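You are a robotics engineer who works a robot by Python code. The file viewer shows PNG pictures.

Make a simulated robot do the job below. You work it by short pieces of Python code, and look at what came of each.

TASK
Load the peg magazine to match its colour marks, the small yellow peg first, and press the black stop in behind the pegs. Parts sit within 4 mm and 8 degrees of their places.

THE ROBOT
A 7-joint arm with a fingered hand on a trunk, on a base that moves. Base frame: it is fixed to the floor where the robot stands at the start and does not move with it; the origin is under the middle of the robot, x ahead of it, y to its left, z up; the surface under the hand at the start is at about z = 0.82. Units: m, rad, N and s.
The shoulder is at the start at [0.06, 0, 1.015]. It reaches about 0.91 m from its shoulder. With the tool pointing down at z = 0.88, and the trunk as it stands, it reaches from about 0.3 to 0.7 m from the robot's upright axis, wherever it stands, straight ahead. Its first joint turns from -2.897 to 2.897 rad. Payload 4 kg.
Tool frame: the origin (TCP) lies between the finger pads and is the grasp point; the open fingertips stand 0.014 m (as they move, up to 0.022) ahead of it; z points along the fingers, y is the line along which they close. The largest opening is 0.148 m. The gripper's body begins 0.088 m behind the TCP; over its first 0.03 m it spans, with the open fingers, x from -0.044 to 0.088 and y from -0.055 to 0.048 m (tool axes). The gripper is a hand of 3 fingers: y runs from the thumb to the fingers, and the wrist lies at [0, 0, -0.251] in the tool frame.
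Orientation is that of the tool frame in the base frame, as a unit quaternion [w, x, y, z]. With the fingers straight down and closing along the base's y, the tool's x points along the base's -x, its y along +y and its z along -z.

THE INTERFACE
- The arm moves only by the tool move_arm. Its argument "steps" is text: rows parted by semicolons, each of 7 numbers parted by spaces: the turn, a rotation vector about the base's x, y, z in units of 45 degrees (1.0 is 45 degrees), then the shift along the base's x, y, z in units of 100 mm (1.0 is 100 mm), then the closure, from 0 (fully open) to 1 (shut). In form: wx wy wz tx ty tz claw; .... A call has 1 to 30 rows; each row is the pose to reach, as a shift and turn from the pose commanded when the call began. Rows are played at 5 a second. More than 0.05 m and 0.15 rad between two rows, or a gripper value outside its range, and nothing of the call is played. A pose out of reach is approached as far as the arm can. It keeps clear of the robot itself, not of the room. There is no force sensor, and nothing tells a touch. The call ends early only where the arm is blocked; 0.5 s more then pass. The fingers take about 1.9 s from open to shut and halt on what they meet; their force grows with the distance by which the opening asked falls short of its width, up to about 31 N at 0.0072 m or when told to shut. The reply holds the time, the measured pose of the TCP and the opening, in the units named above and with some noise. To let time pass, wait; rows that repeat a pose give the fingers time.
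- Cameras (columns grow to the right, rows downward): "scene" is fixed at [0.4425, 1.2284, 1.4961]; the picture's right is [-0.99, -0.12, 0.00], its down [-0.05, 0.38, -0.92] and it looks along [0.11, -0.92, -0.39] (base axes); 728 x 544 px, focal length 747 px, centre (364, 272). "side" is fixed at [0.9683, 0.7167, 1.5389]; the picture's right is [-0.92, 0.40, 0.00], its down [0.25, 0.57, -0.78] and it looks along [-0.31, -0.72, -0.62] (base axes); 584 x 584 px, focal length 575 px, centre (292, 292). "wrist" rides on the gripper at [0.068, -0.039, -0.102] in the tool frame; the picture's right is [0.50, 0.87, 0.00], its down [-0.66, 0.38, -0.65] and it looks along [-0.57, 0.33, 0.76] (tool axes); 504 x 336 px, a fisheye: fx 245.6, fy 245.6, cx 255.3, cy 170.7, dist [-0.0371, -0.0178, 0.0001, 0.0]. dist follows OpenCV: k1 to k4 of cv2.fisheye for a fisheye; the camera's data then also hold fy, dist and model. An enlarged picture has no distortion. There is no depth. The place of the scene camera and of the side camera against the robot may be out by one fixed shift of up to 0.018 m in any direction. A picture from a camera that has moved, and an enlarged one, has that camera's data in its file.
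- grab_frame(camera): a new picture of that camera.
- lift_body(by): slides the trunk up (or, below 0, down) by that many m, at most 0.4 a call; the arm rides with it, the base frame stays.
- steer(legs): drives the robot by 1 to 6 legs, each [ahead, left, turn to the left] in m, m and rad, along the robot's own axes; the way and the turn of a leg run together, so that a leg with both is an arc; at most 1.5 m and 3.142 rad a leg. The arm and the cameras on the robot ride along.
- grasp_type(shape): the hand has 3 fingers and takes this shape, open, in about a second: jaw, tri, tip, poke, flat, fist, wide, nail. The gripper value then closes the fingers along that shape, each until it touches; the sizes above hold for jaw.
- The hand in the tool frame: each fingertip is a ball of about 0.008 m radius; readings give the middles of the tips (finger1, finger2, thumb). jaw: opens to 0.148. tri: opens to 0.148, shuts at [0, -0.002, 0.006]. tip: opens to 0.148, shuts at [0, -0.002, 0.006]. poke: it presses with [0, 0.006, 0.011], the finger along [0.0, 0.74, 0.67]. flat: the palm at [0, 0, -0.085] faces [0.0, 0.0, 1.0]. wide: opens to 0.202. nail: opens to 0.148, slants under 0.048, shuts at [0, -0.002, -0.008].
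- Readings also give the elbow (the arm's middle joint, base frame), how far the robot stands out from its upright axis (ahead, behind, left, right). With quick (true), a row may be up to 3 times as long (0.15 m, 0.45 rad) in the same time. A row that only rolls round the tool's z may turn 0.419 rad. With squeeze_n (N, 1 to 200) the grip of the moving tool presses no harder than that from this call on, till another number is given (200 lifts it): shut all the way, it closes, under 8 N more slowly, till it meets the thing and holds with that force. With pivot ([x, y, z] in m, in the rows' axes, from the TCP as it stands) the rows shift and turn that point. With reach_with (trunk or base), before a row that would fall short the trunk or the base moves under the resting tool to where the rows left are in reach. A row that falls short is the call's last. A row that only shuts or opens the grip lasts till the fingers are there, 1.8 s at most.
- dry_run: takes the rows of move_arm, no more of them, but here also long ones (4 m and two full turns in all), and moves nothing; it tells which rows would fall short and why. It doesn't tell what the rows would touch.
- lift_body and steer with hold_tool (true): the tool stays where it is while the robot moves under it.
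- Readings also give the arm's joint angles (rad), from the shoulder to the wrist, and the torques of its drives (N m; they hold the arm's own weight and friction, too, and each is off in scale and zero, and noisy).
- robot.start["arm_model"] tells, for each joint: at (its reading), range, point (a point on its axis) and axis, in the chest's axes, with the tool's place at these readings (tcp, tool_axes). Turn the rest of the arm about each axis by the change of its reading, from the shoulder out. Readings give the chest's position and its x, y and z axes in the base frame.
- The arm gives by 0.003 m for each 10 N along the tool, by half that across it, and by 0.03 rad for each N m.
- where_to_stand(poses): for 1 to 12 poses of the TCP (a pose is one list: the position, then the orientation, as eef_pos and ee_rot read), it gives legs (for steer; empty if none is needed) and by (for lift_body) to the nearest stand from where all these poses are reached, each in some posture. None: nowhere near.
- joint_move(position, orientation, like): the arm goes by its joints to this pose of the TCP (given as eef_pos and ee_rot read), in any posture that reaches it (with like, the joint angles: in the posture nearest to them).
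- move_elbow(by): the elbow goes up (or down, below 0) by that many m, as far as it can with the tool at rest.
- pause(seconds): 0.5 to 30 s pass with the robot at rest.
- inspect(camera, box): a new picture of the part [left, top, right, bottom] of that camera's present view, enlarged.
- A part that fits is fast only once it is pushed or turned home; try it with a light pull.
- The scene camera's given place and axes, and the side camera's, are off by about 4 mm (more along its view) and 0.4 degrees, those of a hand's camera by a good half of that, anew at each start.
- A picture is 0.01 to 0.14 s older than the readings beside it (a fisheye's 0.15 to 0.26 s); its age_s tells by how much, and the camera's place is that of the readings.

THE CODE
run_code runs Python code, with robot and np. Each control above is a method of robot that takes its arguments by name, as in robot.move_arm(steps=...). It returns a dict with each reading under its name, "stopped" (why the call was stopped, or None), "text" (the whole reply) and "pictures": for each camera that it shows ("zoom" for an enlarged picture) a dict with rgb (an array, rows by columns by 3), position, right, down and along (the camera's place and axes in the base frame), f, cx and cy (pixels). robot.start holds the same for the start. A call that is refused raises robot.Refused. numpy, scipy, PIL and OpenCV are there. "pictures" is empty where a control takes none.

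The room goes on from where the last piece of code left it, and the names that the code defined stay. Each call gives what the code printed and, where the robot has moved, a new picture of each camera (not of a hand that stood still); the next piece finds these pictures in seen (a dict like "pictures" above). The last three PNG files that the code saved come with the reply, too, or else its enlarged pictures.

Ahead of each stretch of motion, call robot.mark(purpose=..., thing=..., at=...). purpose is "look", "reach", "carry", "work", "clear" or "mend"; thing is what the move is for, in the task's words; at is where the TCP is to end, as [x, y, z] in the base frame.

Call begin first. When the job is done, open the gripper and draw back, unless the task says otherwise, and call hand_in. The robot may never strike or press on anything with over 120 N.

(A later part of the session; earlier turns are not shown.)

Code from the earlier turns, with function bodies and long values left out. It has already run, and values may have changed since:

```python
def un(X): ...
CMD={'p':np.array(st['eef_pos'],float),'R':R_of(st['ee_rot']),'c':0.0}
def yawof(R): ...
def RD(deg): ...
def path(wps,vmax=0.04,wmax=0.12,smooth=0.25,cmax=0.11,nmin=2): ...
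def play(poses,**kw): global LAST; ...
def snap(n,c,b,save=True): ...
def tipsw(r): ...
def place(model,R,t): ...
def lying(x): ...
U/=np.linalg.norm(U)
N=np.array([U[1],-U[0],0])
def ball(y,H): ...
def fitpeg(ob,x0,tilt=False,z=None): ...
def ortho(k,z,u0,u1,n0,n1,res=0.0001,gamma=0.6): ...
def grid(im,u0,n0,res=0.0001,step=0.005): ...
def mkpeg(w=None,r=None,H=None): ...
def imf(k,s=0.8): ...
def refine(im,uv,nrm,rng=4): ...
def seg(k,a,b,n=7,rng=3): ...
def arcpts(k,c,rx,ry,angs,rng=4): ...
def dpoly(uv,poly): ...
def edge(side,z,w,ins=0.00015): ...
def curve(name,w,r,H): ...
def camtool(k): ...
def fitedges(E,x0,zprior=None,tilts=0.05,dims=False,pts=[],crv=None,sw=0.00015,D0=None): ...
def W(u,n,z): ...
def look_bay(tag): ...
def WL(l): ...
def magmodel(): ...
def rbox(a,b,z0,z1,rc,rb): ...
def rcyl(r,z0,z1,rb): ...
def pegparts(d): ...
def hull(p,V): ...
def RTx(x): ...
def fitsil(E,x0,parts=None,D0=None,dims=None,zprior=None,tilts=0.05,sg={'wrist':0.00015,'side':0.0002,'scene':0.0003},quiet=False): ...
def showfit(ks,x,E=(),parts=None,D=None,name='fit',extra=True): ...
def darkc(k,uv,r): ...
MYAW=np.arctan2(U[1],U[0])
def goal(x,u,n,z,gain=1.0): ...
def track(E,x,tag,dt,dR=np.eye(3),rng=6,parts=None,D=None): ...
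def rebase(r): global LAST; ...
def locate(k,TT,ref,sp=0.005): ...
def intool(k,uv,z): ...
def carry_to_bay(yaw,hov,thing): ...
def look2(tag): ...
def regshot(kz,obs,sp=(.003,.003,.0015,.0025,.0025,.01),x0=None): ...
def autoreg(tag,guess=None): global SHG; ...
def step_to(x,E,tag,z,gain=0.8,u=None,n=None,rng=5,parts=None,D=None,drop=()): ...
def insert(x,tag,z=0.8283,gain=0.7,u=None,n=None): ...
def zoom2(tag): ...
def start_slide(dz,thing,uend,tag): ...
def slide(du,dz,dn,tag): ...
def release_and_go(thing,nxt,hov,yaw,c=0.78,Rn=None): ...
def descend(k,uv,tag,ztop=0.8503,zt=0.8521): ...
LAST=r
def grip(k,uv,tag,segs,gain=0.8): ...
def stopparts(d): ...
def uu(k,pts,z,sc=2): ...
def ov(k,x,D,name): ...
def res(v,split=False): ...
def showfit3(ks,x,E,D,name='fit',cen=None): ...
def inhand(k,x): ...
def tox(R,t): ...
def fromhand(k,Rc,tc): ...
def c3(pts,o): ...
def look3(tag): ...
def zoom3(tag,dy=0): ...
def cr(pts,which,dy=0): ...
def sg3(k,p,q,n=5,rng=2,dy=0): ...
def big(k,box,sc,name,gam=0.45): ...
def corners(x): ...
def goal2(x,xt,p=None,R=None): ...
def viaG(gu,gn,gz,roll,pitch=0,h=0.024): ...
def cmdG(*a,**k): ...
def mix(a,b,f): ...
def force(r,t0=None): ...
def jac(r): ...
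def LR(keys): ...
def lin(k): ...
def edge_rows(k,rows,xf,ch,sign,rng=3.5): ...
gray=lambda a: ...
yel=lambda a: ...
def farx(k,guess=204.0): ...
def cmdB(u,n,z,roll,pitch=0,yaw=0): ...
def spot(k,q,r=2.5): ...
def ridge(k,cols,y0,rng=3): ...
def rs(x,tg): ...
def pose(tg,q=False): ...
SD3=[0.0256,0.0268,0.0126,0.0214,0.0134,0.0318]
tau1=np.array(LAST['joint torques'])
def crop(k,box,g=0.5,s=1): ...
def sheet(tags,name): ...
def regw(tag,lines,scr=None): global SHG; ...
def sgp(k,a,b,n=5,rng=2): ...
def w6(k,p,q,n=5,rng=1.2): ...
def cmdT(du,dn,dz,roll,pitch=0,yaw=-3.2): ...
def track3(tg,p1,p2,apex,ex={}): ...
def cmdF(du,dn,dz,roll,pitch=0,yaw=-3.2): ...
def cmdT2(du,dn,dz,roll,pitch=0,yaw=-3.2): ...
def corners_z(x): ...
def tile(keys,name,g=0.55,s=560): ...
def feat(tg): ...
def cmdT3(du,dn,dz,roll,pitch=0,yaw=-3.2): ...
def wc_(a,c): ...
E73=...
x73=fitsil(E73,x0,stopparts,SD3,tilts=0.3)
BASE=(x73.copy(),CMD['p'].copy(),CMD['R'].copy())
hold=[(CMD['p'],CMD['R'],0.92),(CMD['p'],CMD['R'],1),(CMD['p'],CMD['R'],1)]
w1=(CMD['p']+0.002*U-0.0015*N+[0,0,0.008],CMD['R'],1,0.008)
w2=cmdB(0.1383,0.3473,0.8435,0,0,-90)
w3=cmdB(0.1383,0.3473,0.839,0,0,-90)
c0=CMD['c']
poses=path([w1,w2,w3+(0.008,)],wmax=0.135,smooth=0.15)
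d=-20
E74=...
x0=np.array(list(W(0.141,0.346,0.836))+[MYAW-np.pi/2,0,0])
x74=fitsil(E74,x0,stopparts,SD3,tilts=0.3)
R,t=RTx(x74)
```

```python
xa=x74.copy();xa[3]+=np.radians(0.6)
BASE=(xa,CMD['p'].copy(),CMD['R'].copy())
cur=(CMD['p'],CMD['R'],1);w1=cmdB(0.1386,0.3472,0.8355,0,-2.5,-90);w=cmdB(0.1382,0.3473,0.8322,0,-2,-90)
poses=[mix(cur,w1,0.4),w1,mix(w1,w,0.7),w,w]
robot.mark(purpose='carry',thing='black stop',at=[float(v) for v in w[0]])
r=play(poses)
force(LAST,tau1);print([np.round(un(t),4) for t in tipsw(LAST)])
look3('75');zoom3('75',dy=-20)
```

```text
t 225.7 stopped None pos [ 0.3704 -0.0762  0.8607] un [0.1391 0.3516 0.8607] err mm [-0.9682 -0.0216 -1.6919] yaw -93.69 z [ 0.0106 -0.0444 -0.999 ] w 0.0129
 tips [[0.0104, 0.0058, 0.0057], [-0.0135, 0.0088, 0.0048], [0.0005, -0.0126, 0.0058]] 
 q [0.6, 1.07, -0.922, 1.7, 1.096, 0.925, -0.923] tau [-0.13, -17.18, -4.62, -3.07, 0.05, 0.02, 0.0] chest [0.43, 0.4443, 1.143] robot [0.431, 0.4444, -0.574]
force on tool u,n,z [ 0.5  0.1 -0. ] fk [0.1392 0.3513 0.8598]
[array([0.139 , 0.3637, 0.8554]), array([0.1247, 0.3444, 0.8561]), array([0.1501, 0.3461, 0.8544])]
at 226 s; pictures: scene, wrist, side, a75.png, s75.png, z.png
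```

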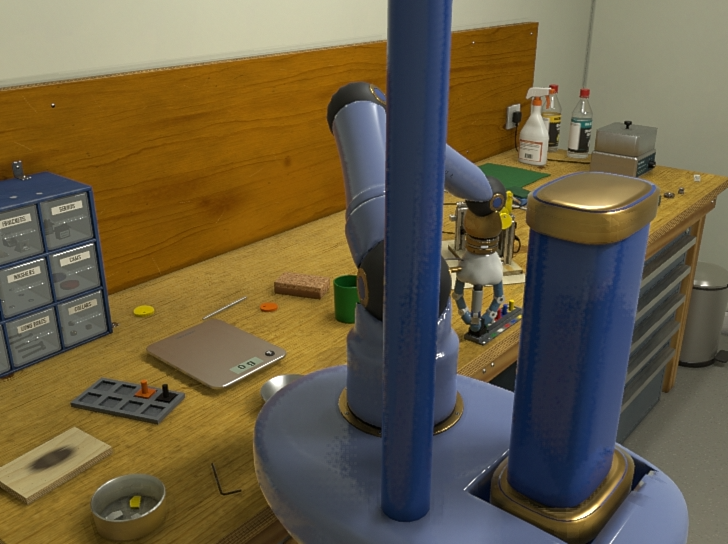

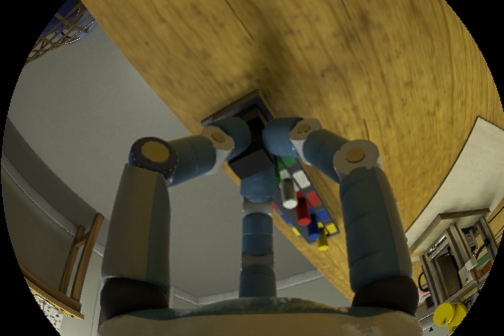

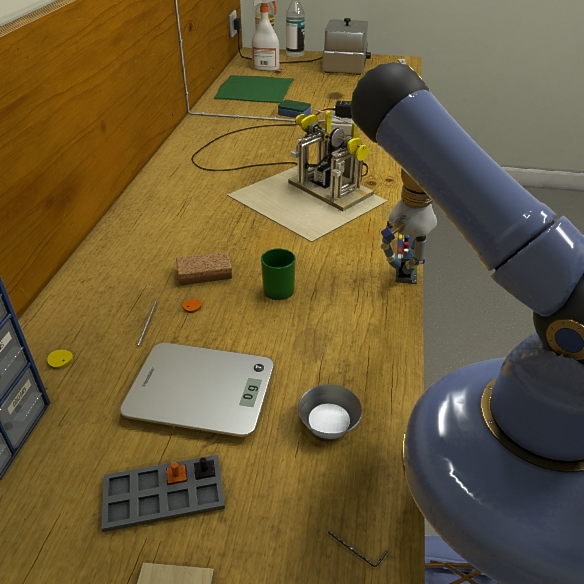

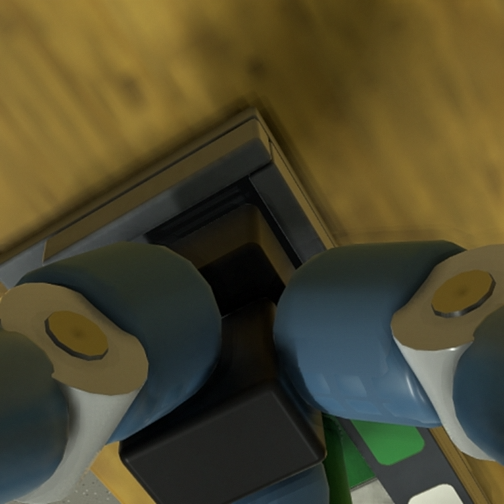

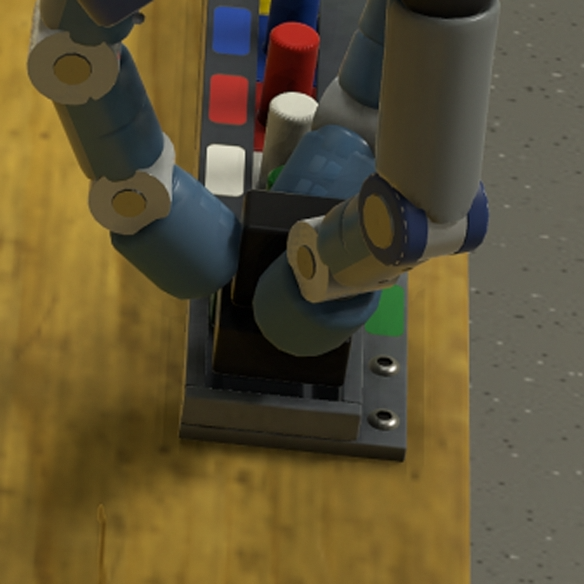

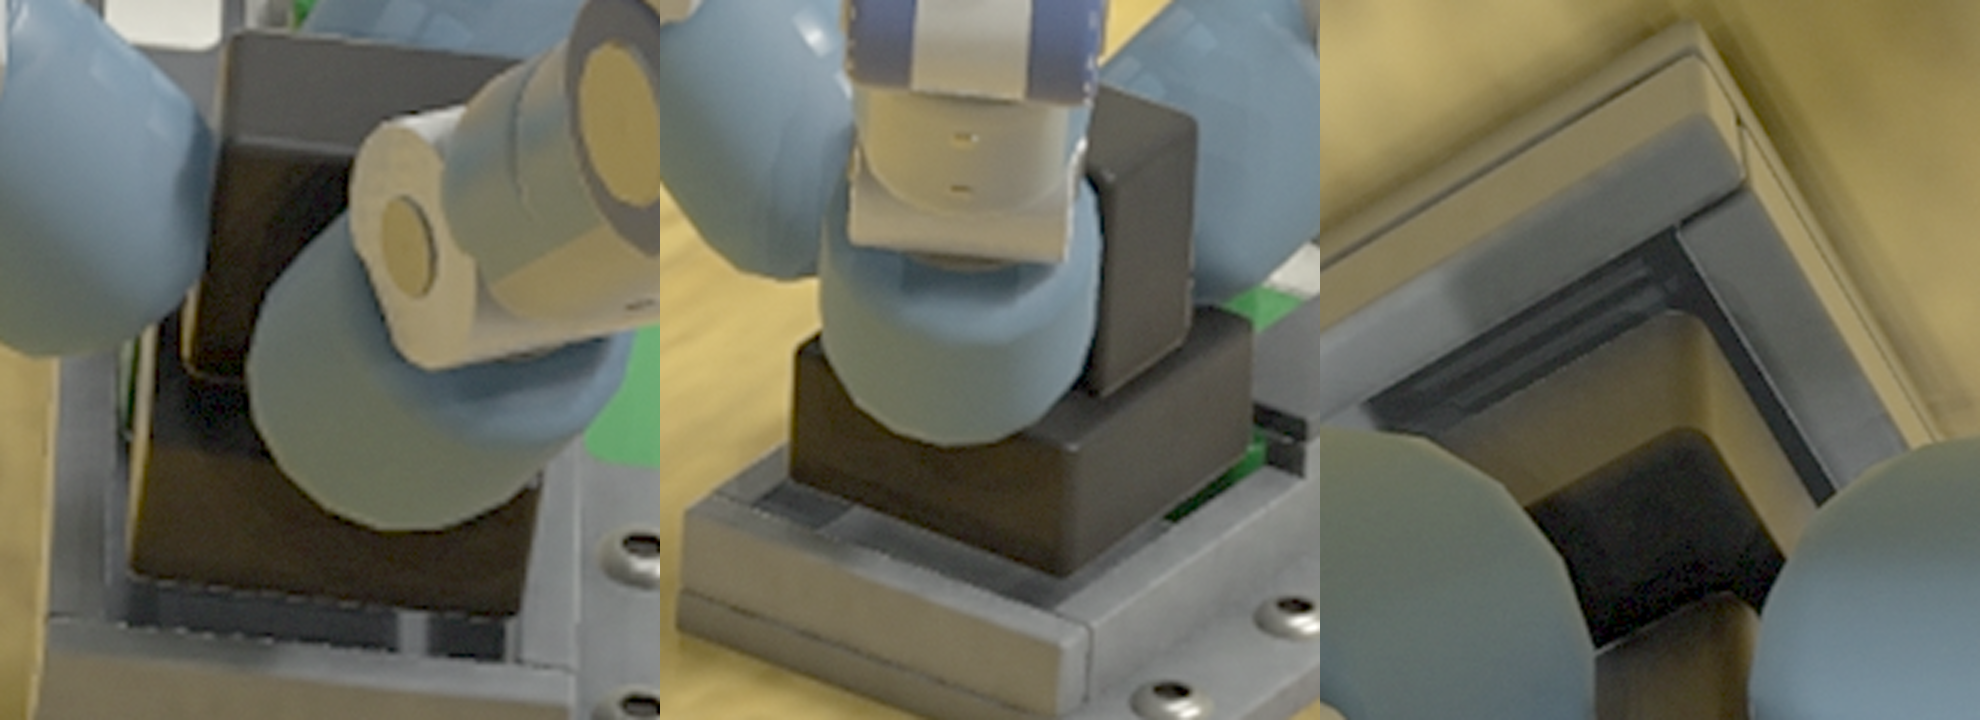

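```python
d=-20
E75=[('c75','b',sg3('c75',(794,365),(790,468),5,dy=d)),('c75','b',sg3('c75',(810,487),(1045,571),7,dy=d)),('c75','b',sg3('c75',(1085,567),(1235,457),6,dy=d)),('c75','b',sg3('c75',(1254,330),(1252,400),4,dy=d)),
('c75','s',sg3('c75',(1105,85),(1182,113),5,dy=d)),('c75','s',sg3('c75',(1198,135),(1193,270),5,dy=d)),
('s75','b',sg3('s75',(150,578),(500,614),8,dy=d)),('s75','b',sg3('s75',(538,505),(521,600),4,dy=d)),('s75','b',sg3('s75',(142,345),(128,550),6,dy=d)),('s75','s',sg3('s75',(255,33),(500,56),6,dy=d))]
x0=np.array(list(W(0.137,0.347,0.833))+[MYAW-np.pi/2,0,0])
x75=fitsil(E75,x0,stopparts,SD3,tilts=0.3)
showfit3(['s75','c75'],x75,E75,SD3)
```

```text
un mm [136.5697 346.6301 832.6422] yaw-mag -90.13 tilt about u,n [-0.4295 -3.0031] dims [] rms 0.69
  res [('c75', 'b', -0.04, 0.03), ('c75', 'b', 0.18, 0.05), ('c75', 'b', -0.06, 0.28), ('c75', 'b', 0.08, 0.24), ('c75', 's', 0.18, 0.02), ('c75', 's', -0.0, 0.05), ('s75', 'b', 0.12, 0.06), ('s75', 'b', 0.01, 0.04), ('s75', 'b', 0.02, 0.17), ('s75', 's', 0.16, 0.13)]
at 226 s; pictures: fit.png
```

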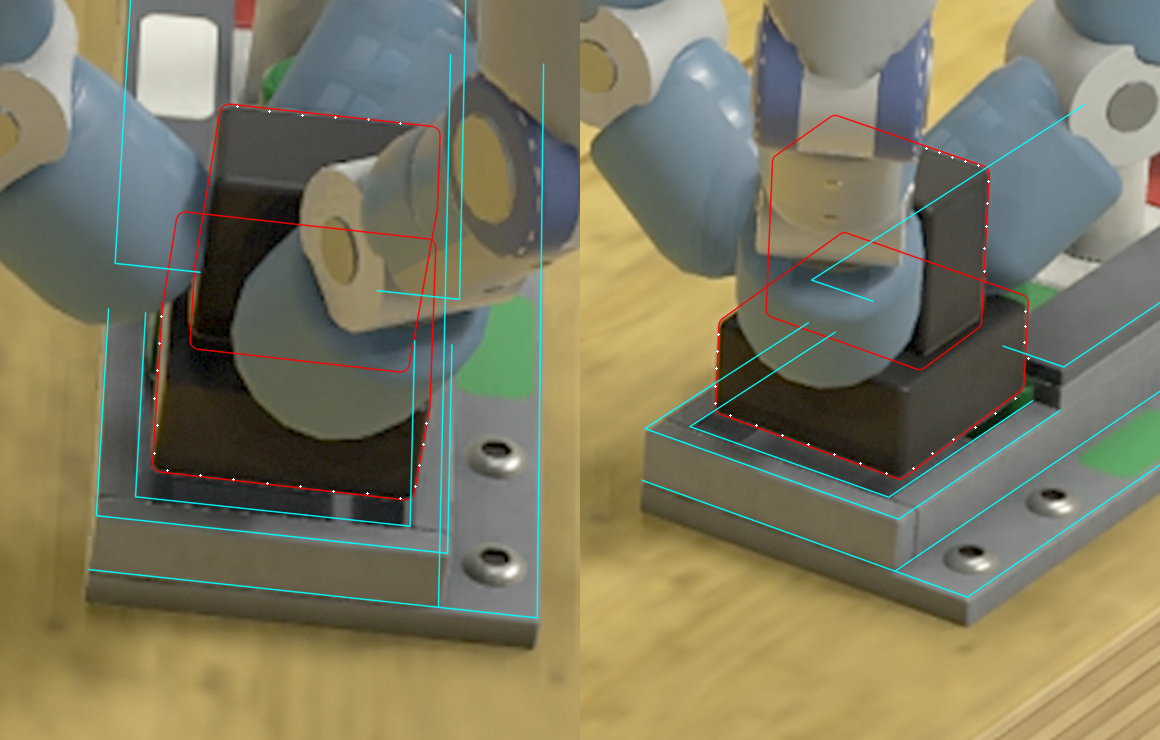

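```python
BASE=(x75.copy(),CMD['p'].copy(),CMD['R'].copy())
cur=(CMD['p'],CMD['R'],1);w1=cmdB(0.1377,0.3472,0.8315,0,-2.5,-90);w=cmdB(0.1377,0.3472,0.8260,0,-2.5,-90)
poses=[w1,mix(w1,w,0.3),mix(w1,w,0.65),w,w]
robot.mark(purpose='carry',thing='black stop',at=[float(v) for v in w[0]])
r=play(poses)
force(LAST,tau1);print([np.round(un(t),4) for t in tipsw(LAST)])
look3('76');zoom3('76')
```

```text
t 227.0 stopped None pos [ 0.3726 -0.0746  0.8532] un [0.1417 0.3526 0.8532] err mm [ 0.0879  1.2728 -2.5309] yaw -93.79 z [ 0.0091 -0.0263 -0.9996] w 0.0131
 tips [[0.0112, 0.0065, 0.0055], [-0.0135, 0.0088, 0.0048], [0.0005, -0.0126, 0.0058]] 
 q [0.604, 1.089, -0.915, 1.682, 1.087, 0.932, -0.906] tau [-0.39, -17.27, -4.64, -3.29, 0.11, 0.06, 0.0] chest [0.4301, 0.4445, 1.143] robot [0.431, 0.4444, -0.574]
force on tool u,n,z [ 0.6 -0.3 -0.1] fk [0.1403 0.3522 0.8532]
[array([0.1414, 0.3657, 0.848 ]), array([0.1273, 0.3453, 0.8485]), array([0.1528, 0.347 , 0.8471])]
at 227 s; pictures: scene, wrist, side, a76.png, s76.png, z.png
```

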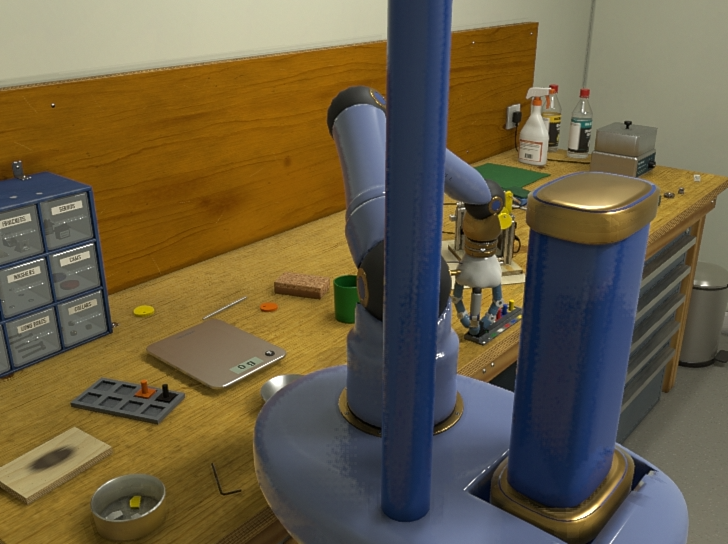

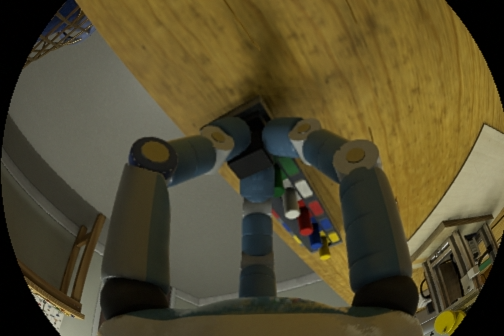

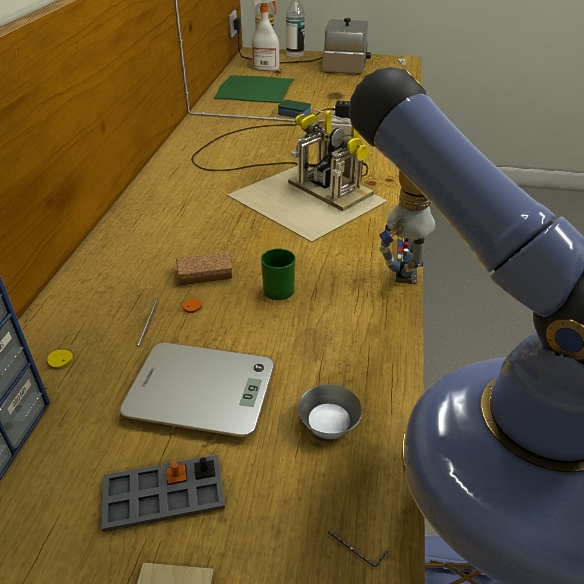

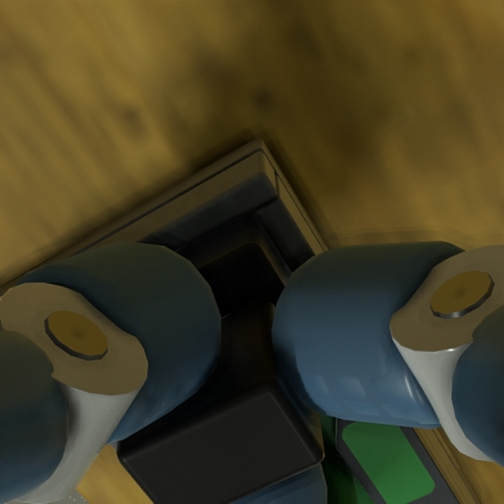

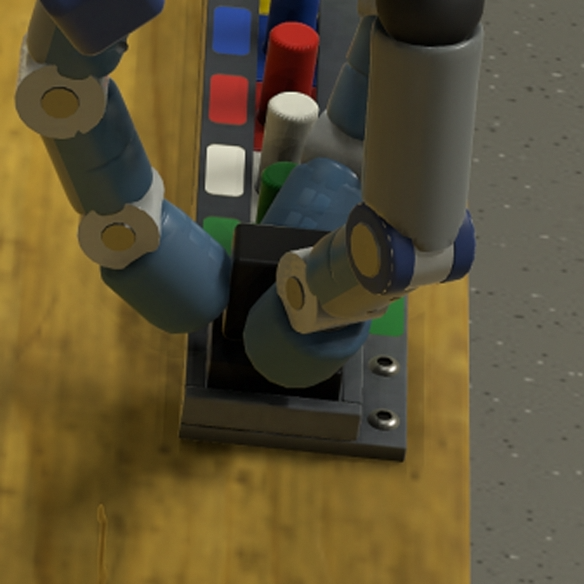

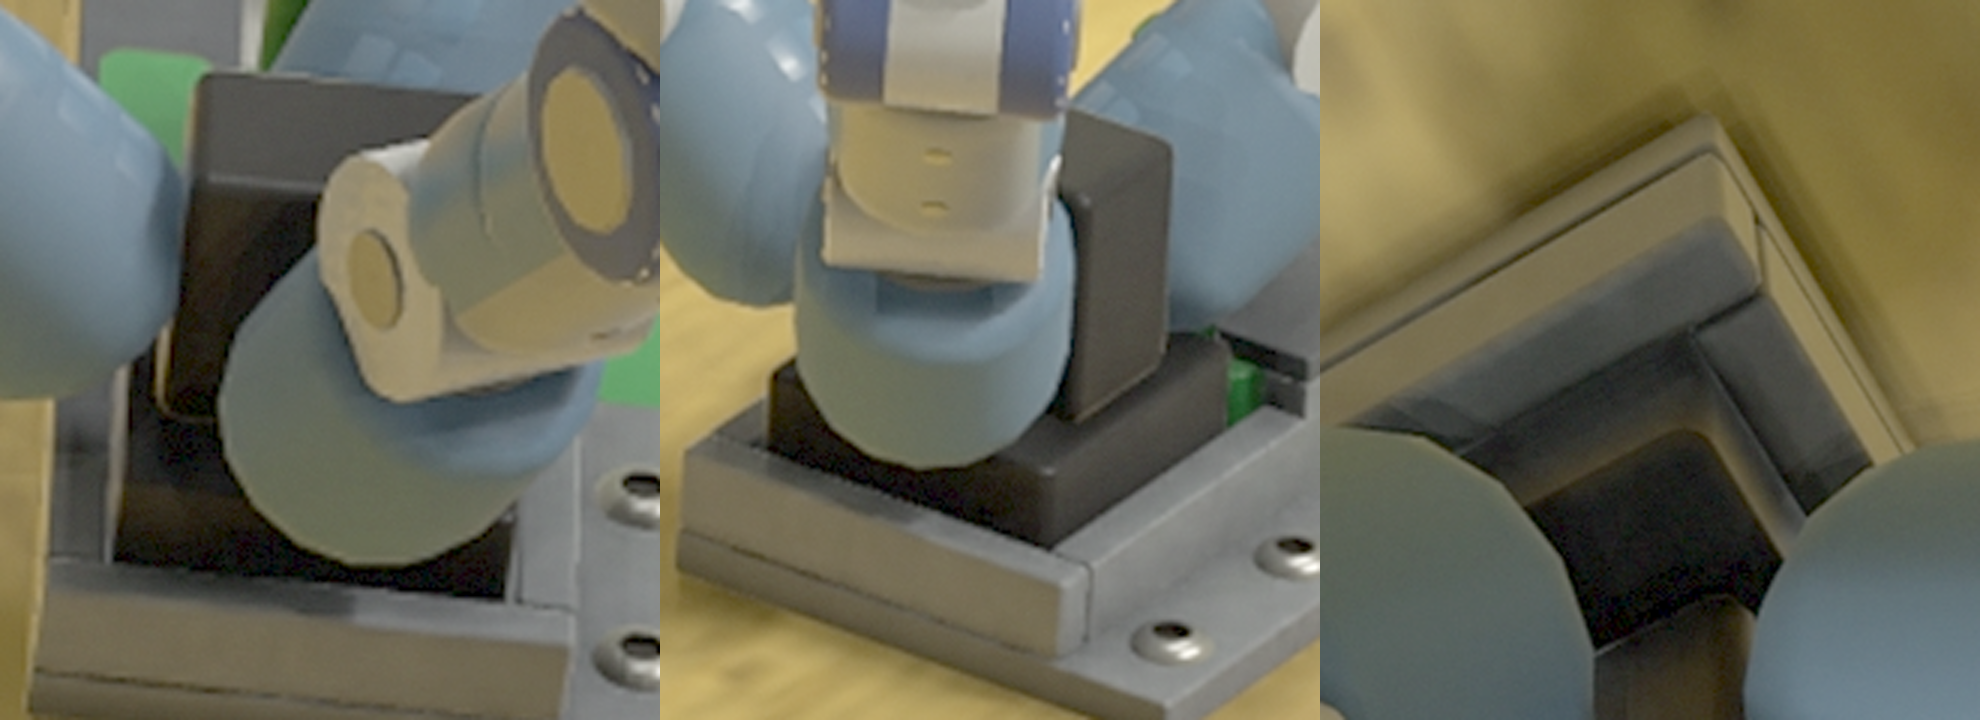

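```python
p0=CMD['p'].copy();R0=CMD['R'].copy();up=np.array([0,0,0.001])
wt_=(W(0.1395,0.3490,0.8765),RD(-93.5),0.84)
a=(p0+0.0008*U-0.5*up,R0,0.84);b=(p0+0.0008*U+7*up,R0,0.84)
poses=[a,a,(p0+0.0008*U+2*up,R0,0.84),b,wc_(mix(b,wt_,0.6),0.84),wt_]
robot.mark(purpose='clear',thing='black stop',at=[float(v) for v in wt_[0]])
r=play(poses)
force(LAST,tau1);print([np.round(un(t),4) for t in tipsw(LAST)])
look3('77');zoom3('77')
```

```text
t 229.5 stopped None pos [ 0.369  -0.0734  0.873 ] un [0.1407 0.3489 0.873 ] err mm [ 0.6001  1.0496 -3.5   ] yaw -93.09 z [-0.0042 -0.0079 -1.    ] w 0.0241
 tips [[0.0175, 0.0101, 0.0058], [-0.0185, 0.0102, 0.0049], [0.0002, -0.0195, 0.0053]] 
 q [0.593, 1.063, -0.948, 1.672, 1.028, 0.974, -0.878] tau [-0.33, -17.02, -5.09, -3.24, -0.09, 0.03, -0.01] chest [0.4301, 0.4444, 1.143] robot [0.431, 0.4444, -0.574]
force on tool u,n,z [ 0.7  0.3 -0.2] fk [0.1396 0.3472 0.8734]
[array([0.1407, 0.3691, 0.8672]), array([0.1226, 0.338 , 0.8683]), array([0.1576, 0.3393, 0.8675])]
at 230 s; pictures: scene, wrist, side, a77.png, s77.png, z.png
```

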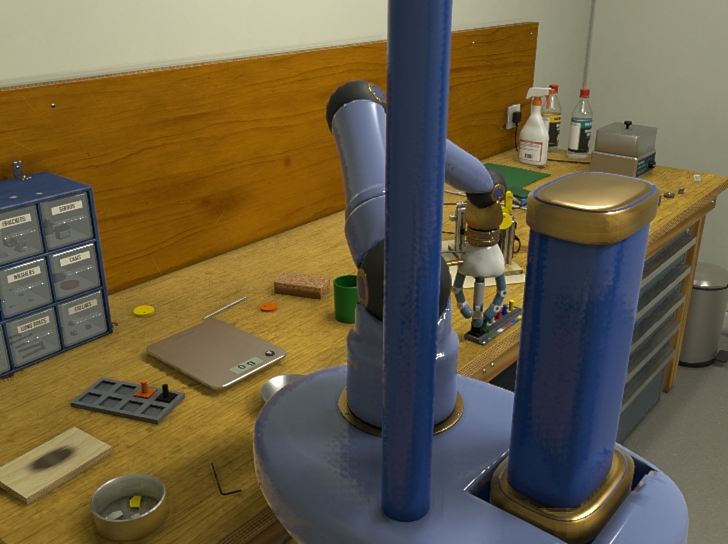

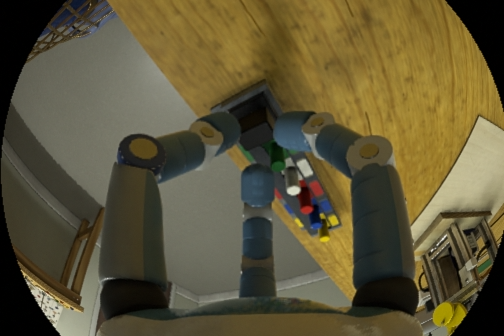

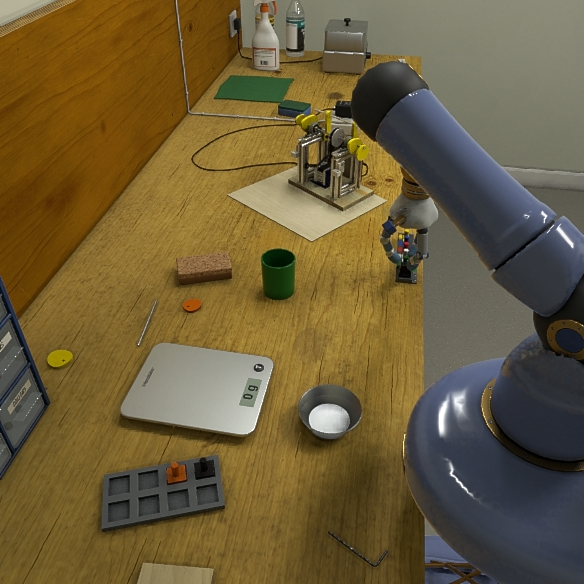

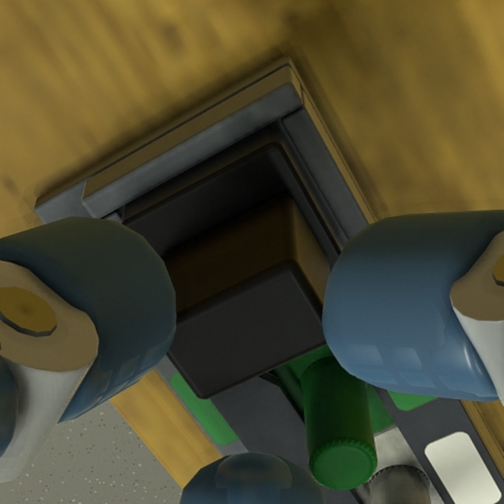

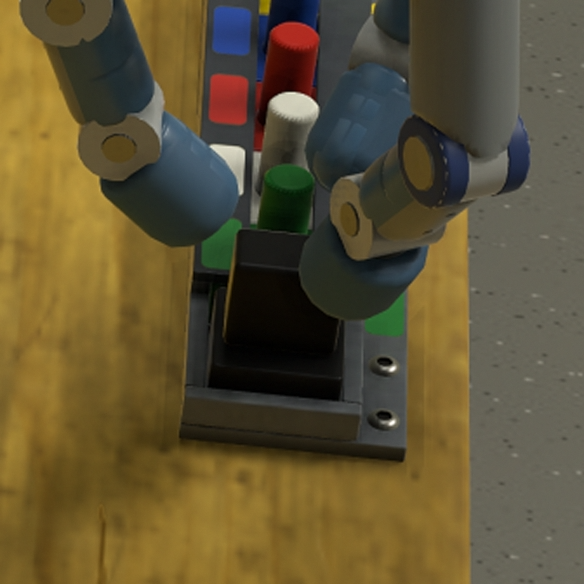

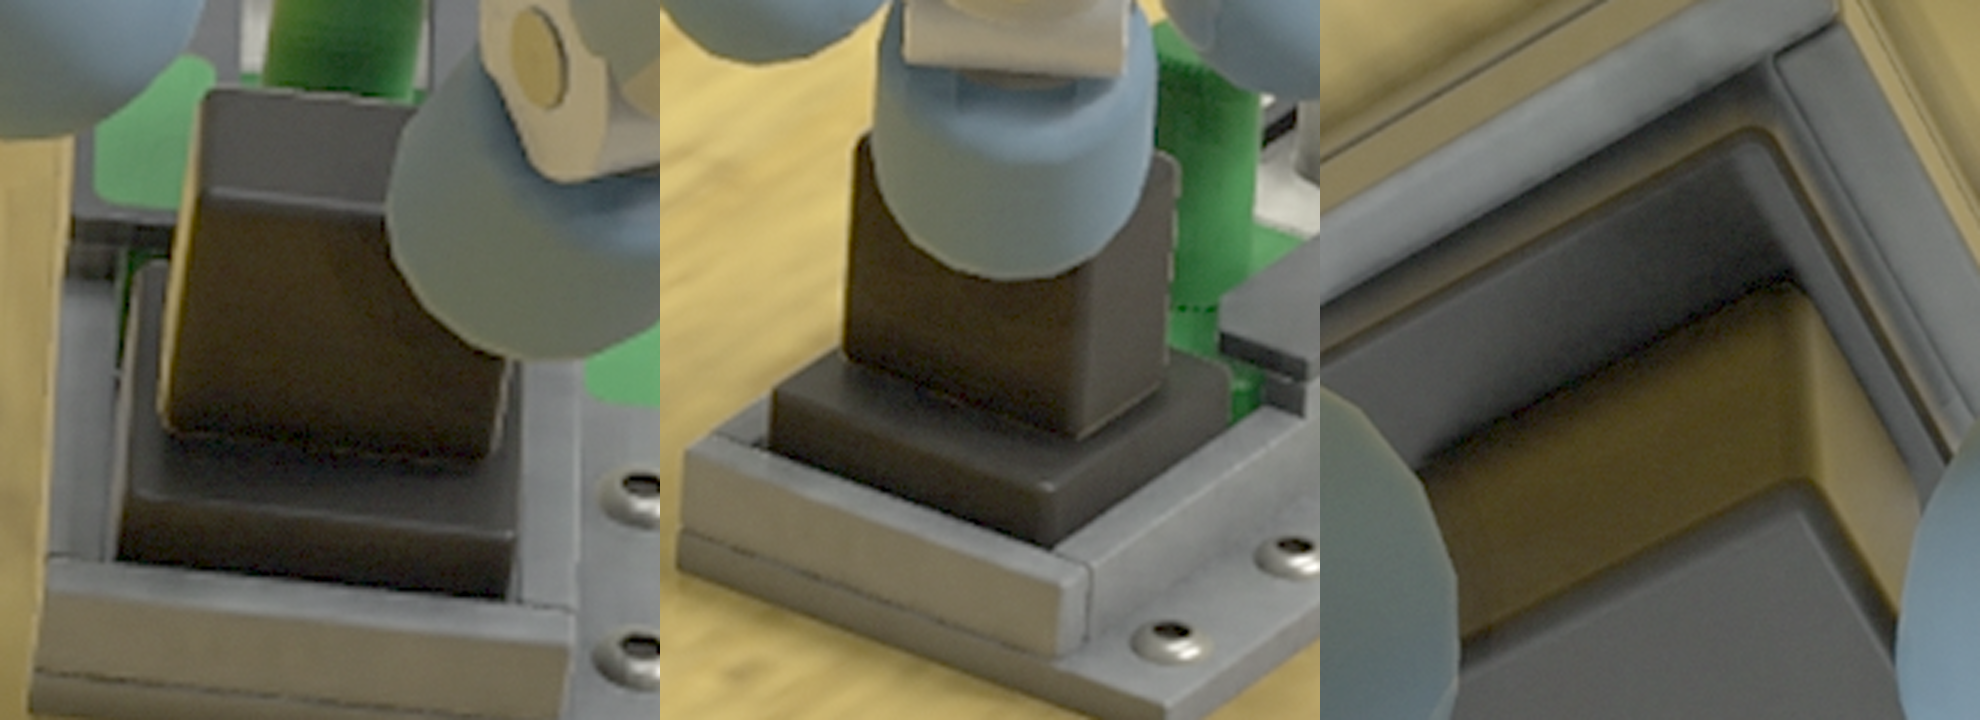

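```python
E77=[('c77','b',sg3('c77',(771,398),(769,440),4)),('c77','b',sg3('c77',(785,379),(835,350),4)),('c77','b',sg3('c77',(1229,378),(1228,415),3)),('c77','b',sg3('c77',(1180,350),(1218,362),3)),
('c77','s',sg3('c77',(853,160),(843,335),6)),('c77','s',sg3('c77',(1178,175),(1170,330),6)),
('s77','b',sg3('s77',(521,390),(510,585),6)),('s77','b',sg3('s77',(124,390),(110,545),6)),('s77','s',sg3('s77',(220,88),(395,103),6)),('s77','s',sg3('s77',(197,110),(163,370),6))]
x0=np.array(list(W(0.1385,0.347,0.8243))+[MYAW-np.pi/2,0,0])
x77=fitsil(E77,x0,stopparts,SD3,tilts=0.003)
showfit3(['s77','c77'],x77,E77,SD3)
snap('all77','side',[372,205,442,290]);snap('all77c','scene',[455,280,535,350])
```

```text
un mm [138.9209 346.8861 823.8509] yaw-mag -91.02 tilt about u,n [0.171  0.0458] dims [] rms 0.87
  res [('c77', 'b', 0.04, 0.04), ('c77', 'b', 0.19, 0.02), ('c77', 'b', 0.13, 0.2), ('c77', 'b', 0.21, 0.17), ('c77', 's', -0.17, 0.03), ('c77', 's', -0.06, 0.11), ('s77', 'b', 0.12, 0.08), ('s77', 'b', 0.15, 0.22), ('s77', 's', -0.1, 0.22), ('s77', 's', -0.01, 0.2)]
at 230 s; pictures: fit.png, all77.png, all77c.png
```

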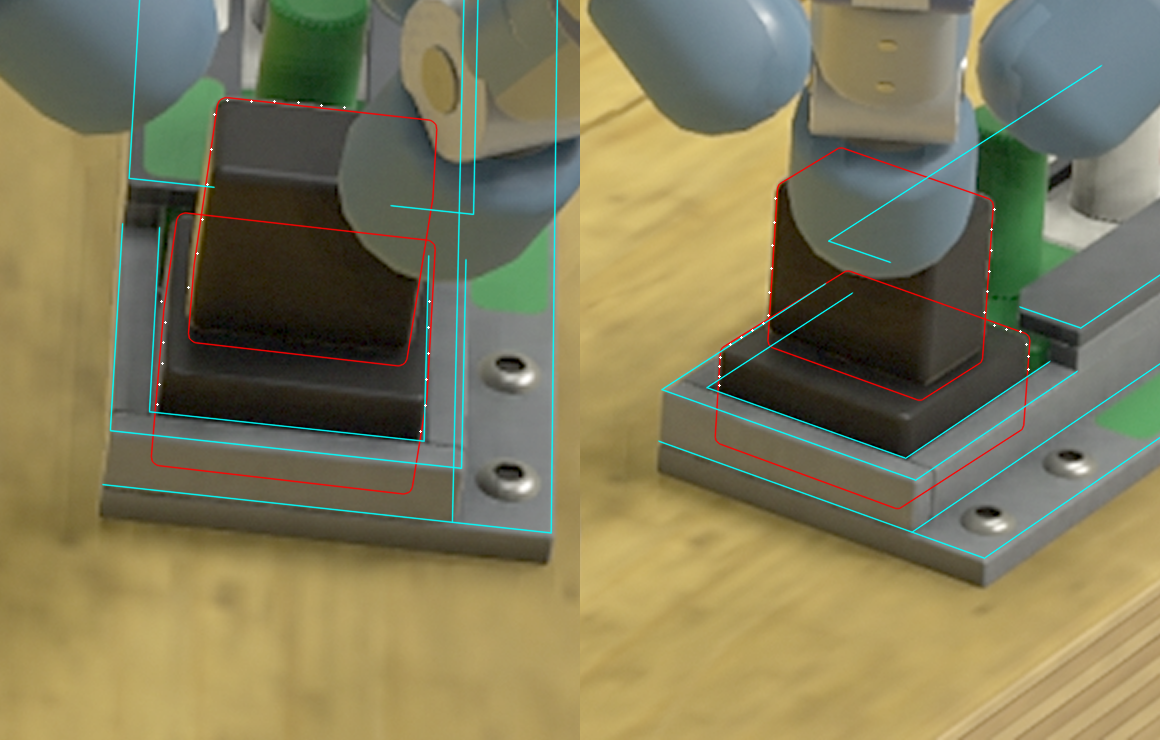

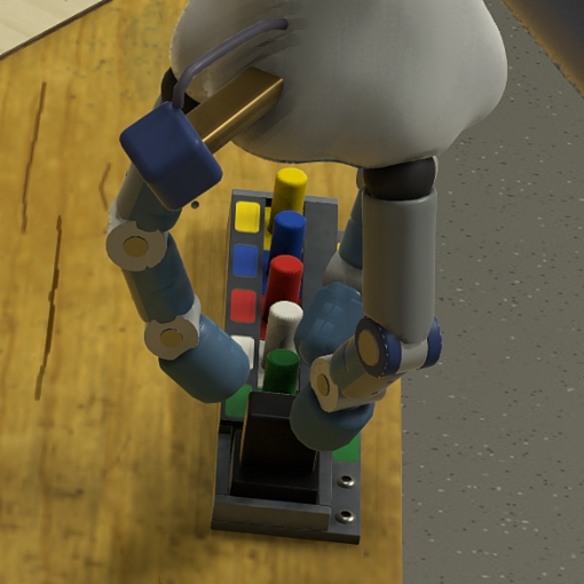

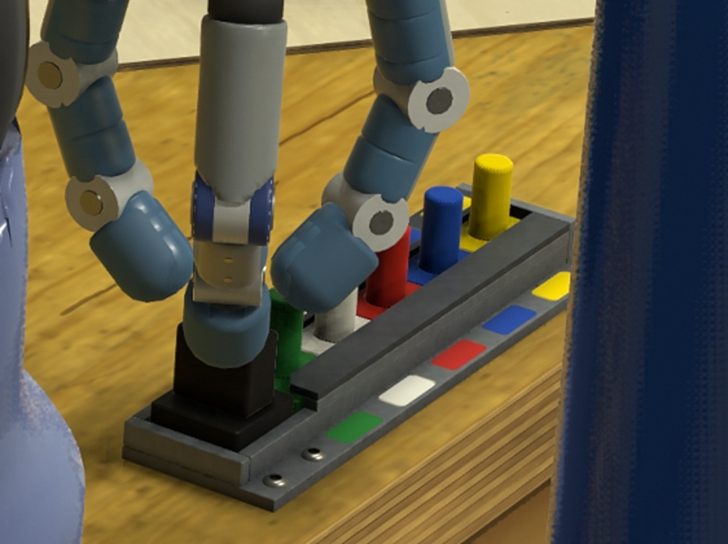

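```python
Rk=RD(-93.5)
def K(u,n,z,c=1): return (W(u/1000,n/1000,z/1000),Rk,c)
poses=[K(139.3,348.6,876.5,0.92),K(139.0,348.3,876,1),K(139.0,348.3,873.5),K(139.0,348.3,871),K(138.6,348.3,869.8),K(137.2,348.3,869.8),K(136.3,348.3,869.8),K(136.3,348.3,869.8)]
robot.mark(purpose='work',thing='black stop',at=[float(v) for v in poses[-1][0]])
r=play(poses,squeeze_n=31)
force(LAST,tau1);print([np.round(un(t),4) for t in tipsw(LAST)])
look3('78');zoom3('78')
```

```text
t 232.1 stopped None pos [ 0.3674 -0.0743  0.8717] un [0.1391 0.3481 0.8717] err mm [1.3385 2.4435 1.9   ] yaw -93.21 z [-0.0002 -0.006  -1.    ] w 0.0001
 tips [[0.0048, 0.0025, 0.006], [-0.0045, 0.0042, 0.0053], [0.0002, -0.0055, 0.0054]] 
 q [0.6, 1.07, -0.942, 1.66, 1.03, 0.977, -0.876] tau [1.38, -12.87, -4.08, -2.79, -0.08, -0.88, 0.03] chest [0.4307, 0.4459, 1.1433] robot [0.431, 0.4444, -0.574]
force on tool u,n,z [ 5.6  1.7 10.9] fk [0.1393 0.3486 0.8717]
[array([0.1393, 0.3535, 0.8657]), array([0.1332, 0.3463, 0.8664]), array([0.1439, 0.3455, 0.8663])]
at 232 s; pictures: scene, wrist, side, a78.png, s78.png, z.png
```

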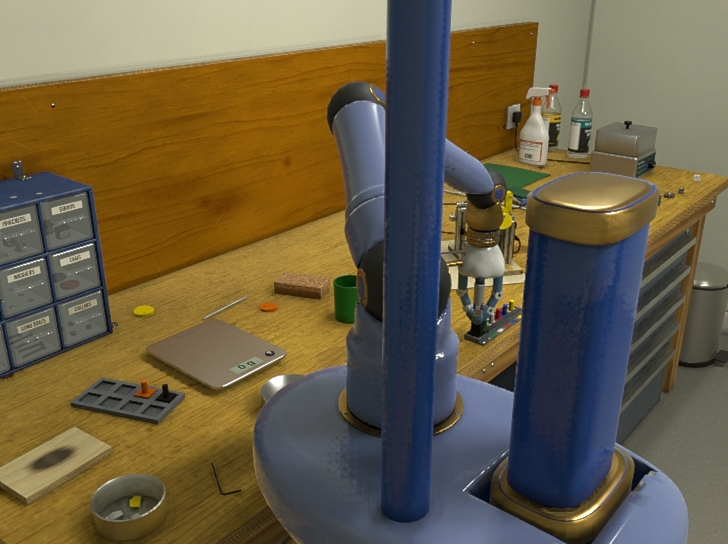

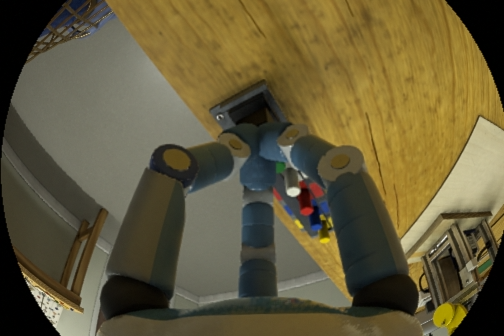

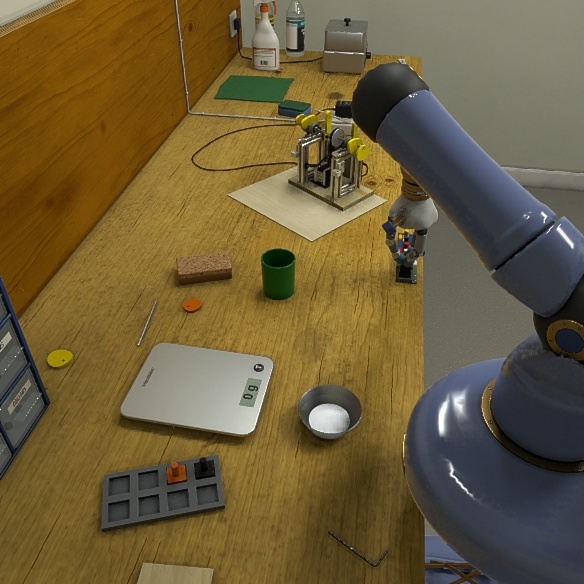

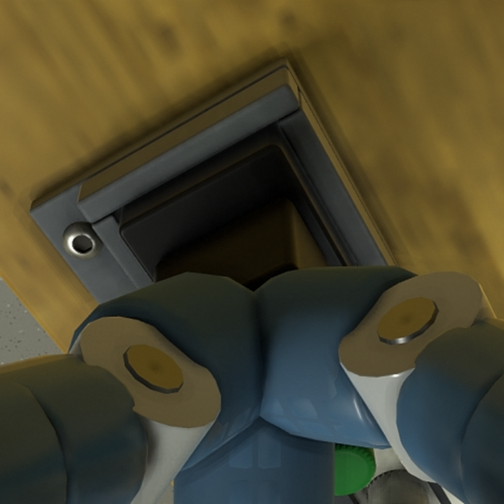

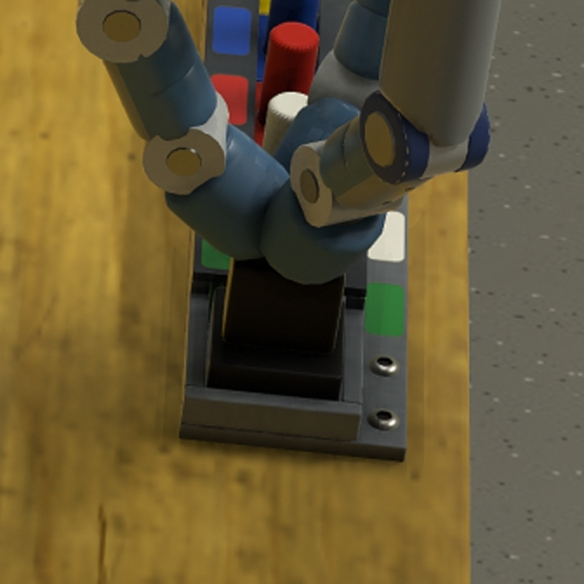

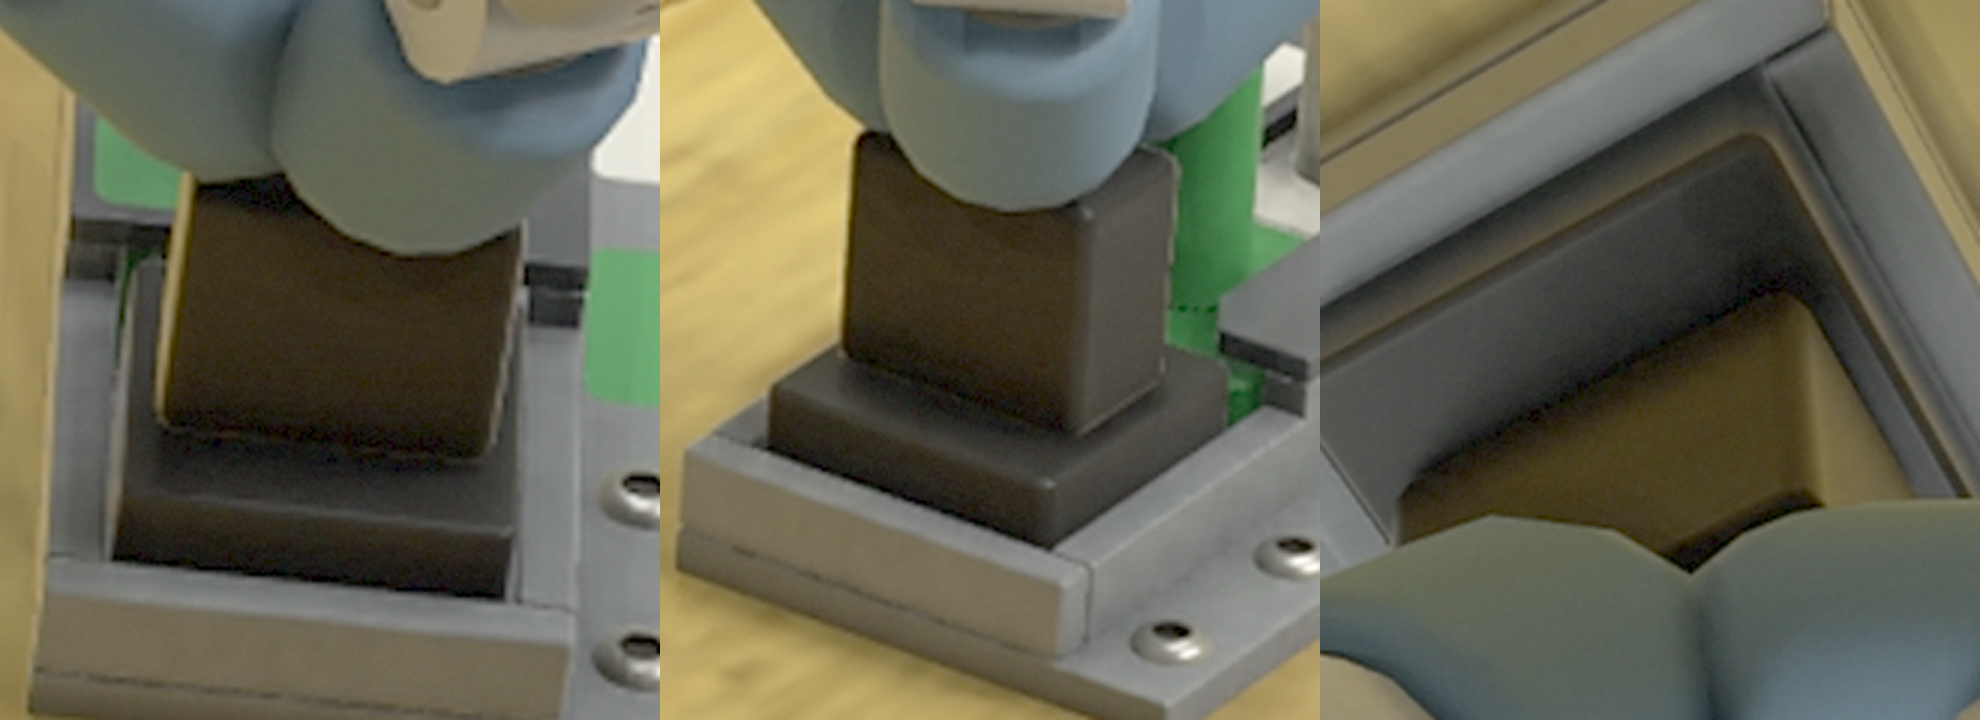

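```python
cur=(CMD['p'],CMD['R'],1);w=K(140.5,349.6,855.5)
poses=[mix(cur,w,f) for f in (0.2,0.5,0.8,1,1,1)]
robot.mark(purpose='work',thing='black stop',at=[float(v) for v in W(0.139,0.348,0.870)])
r=play(poses)
force(LAST,tau1);print([np.round(un(t),4) for t in tipsw(LAST)])
look3('79');zoom3('79')
for tg in ('77','78','79'): print(tg,spot('c'+tg,cr([(1047,486)],'c')[0]))
```

```text
t 233.4 stopped None pos [ 0.3685 -0.0745  0.8702] un [0.1395 0.3491 0.8702] err mm [-0.9497 -0.5584 14.7   ] yaw -93.32 z [-0.0024 -0.0139 -0.9999] w 0.0001
 tips [[0.005, 0.0041, 0.0054], [-0.0045, 0.0042, 0.0053], [0.0002, -0.0043, 0.0058]] 
 q [0.6, 1.07, -0.935, 1.665, 1.033, 0.963, -0.876] tau [-0.13, 1.32, 5.74, 2.99, 0.0, 0.02, 0.06] chest [0.4304, 0.4467, 1.1432] robot [0.431, 0.4443, -0.574]
force on tool u,n,z [ 3.2  0.  45.3] fk [0.1394 0.3484 0.87  ]
[array([0.1384, 0.3555, 0.8649]), array([0.1336, 0.3473, 0.865 ]), array([0.1433, 0.3472, 0.8643])]
77 [269.2227 381.733 ]
78 [269.1677 380.7973]
79 [269.2273 380.8022]
at 233 s; pictures: scene, wrist, side, a79.png, s79.png, z.png
```

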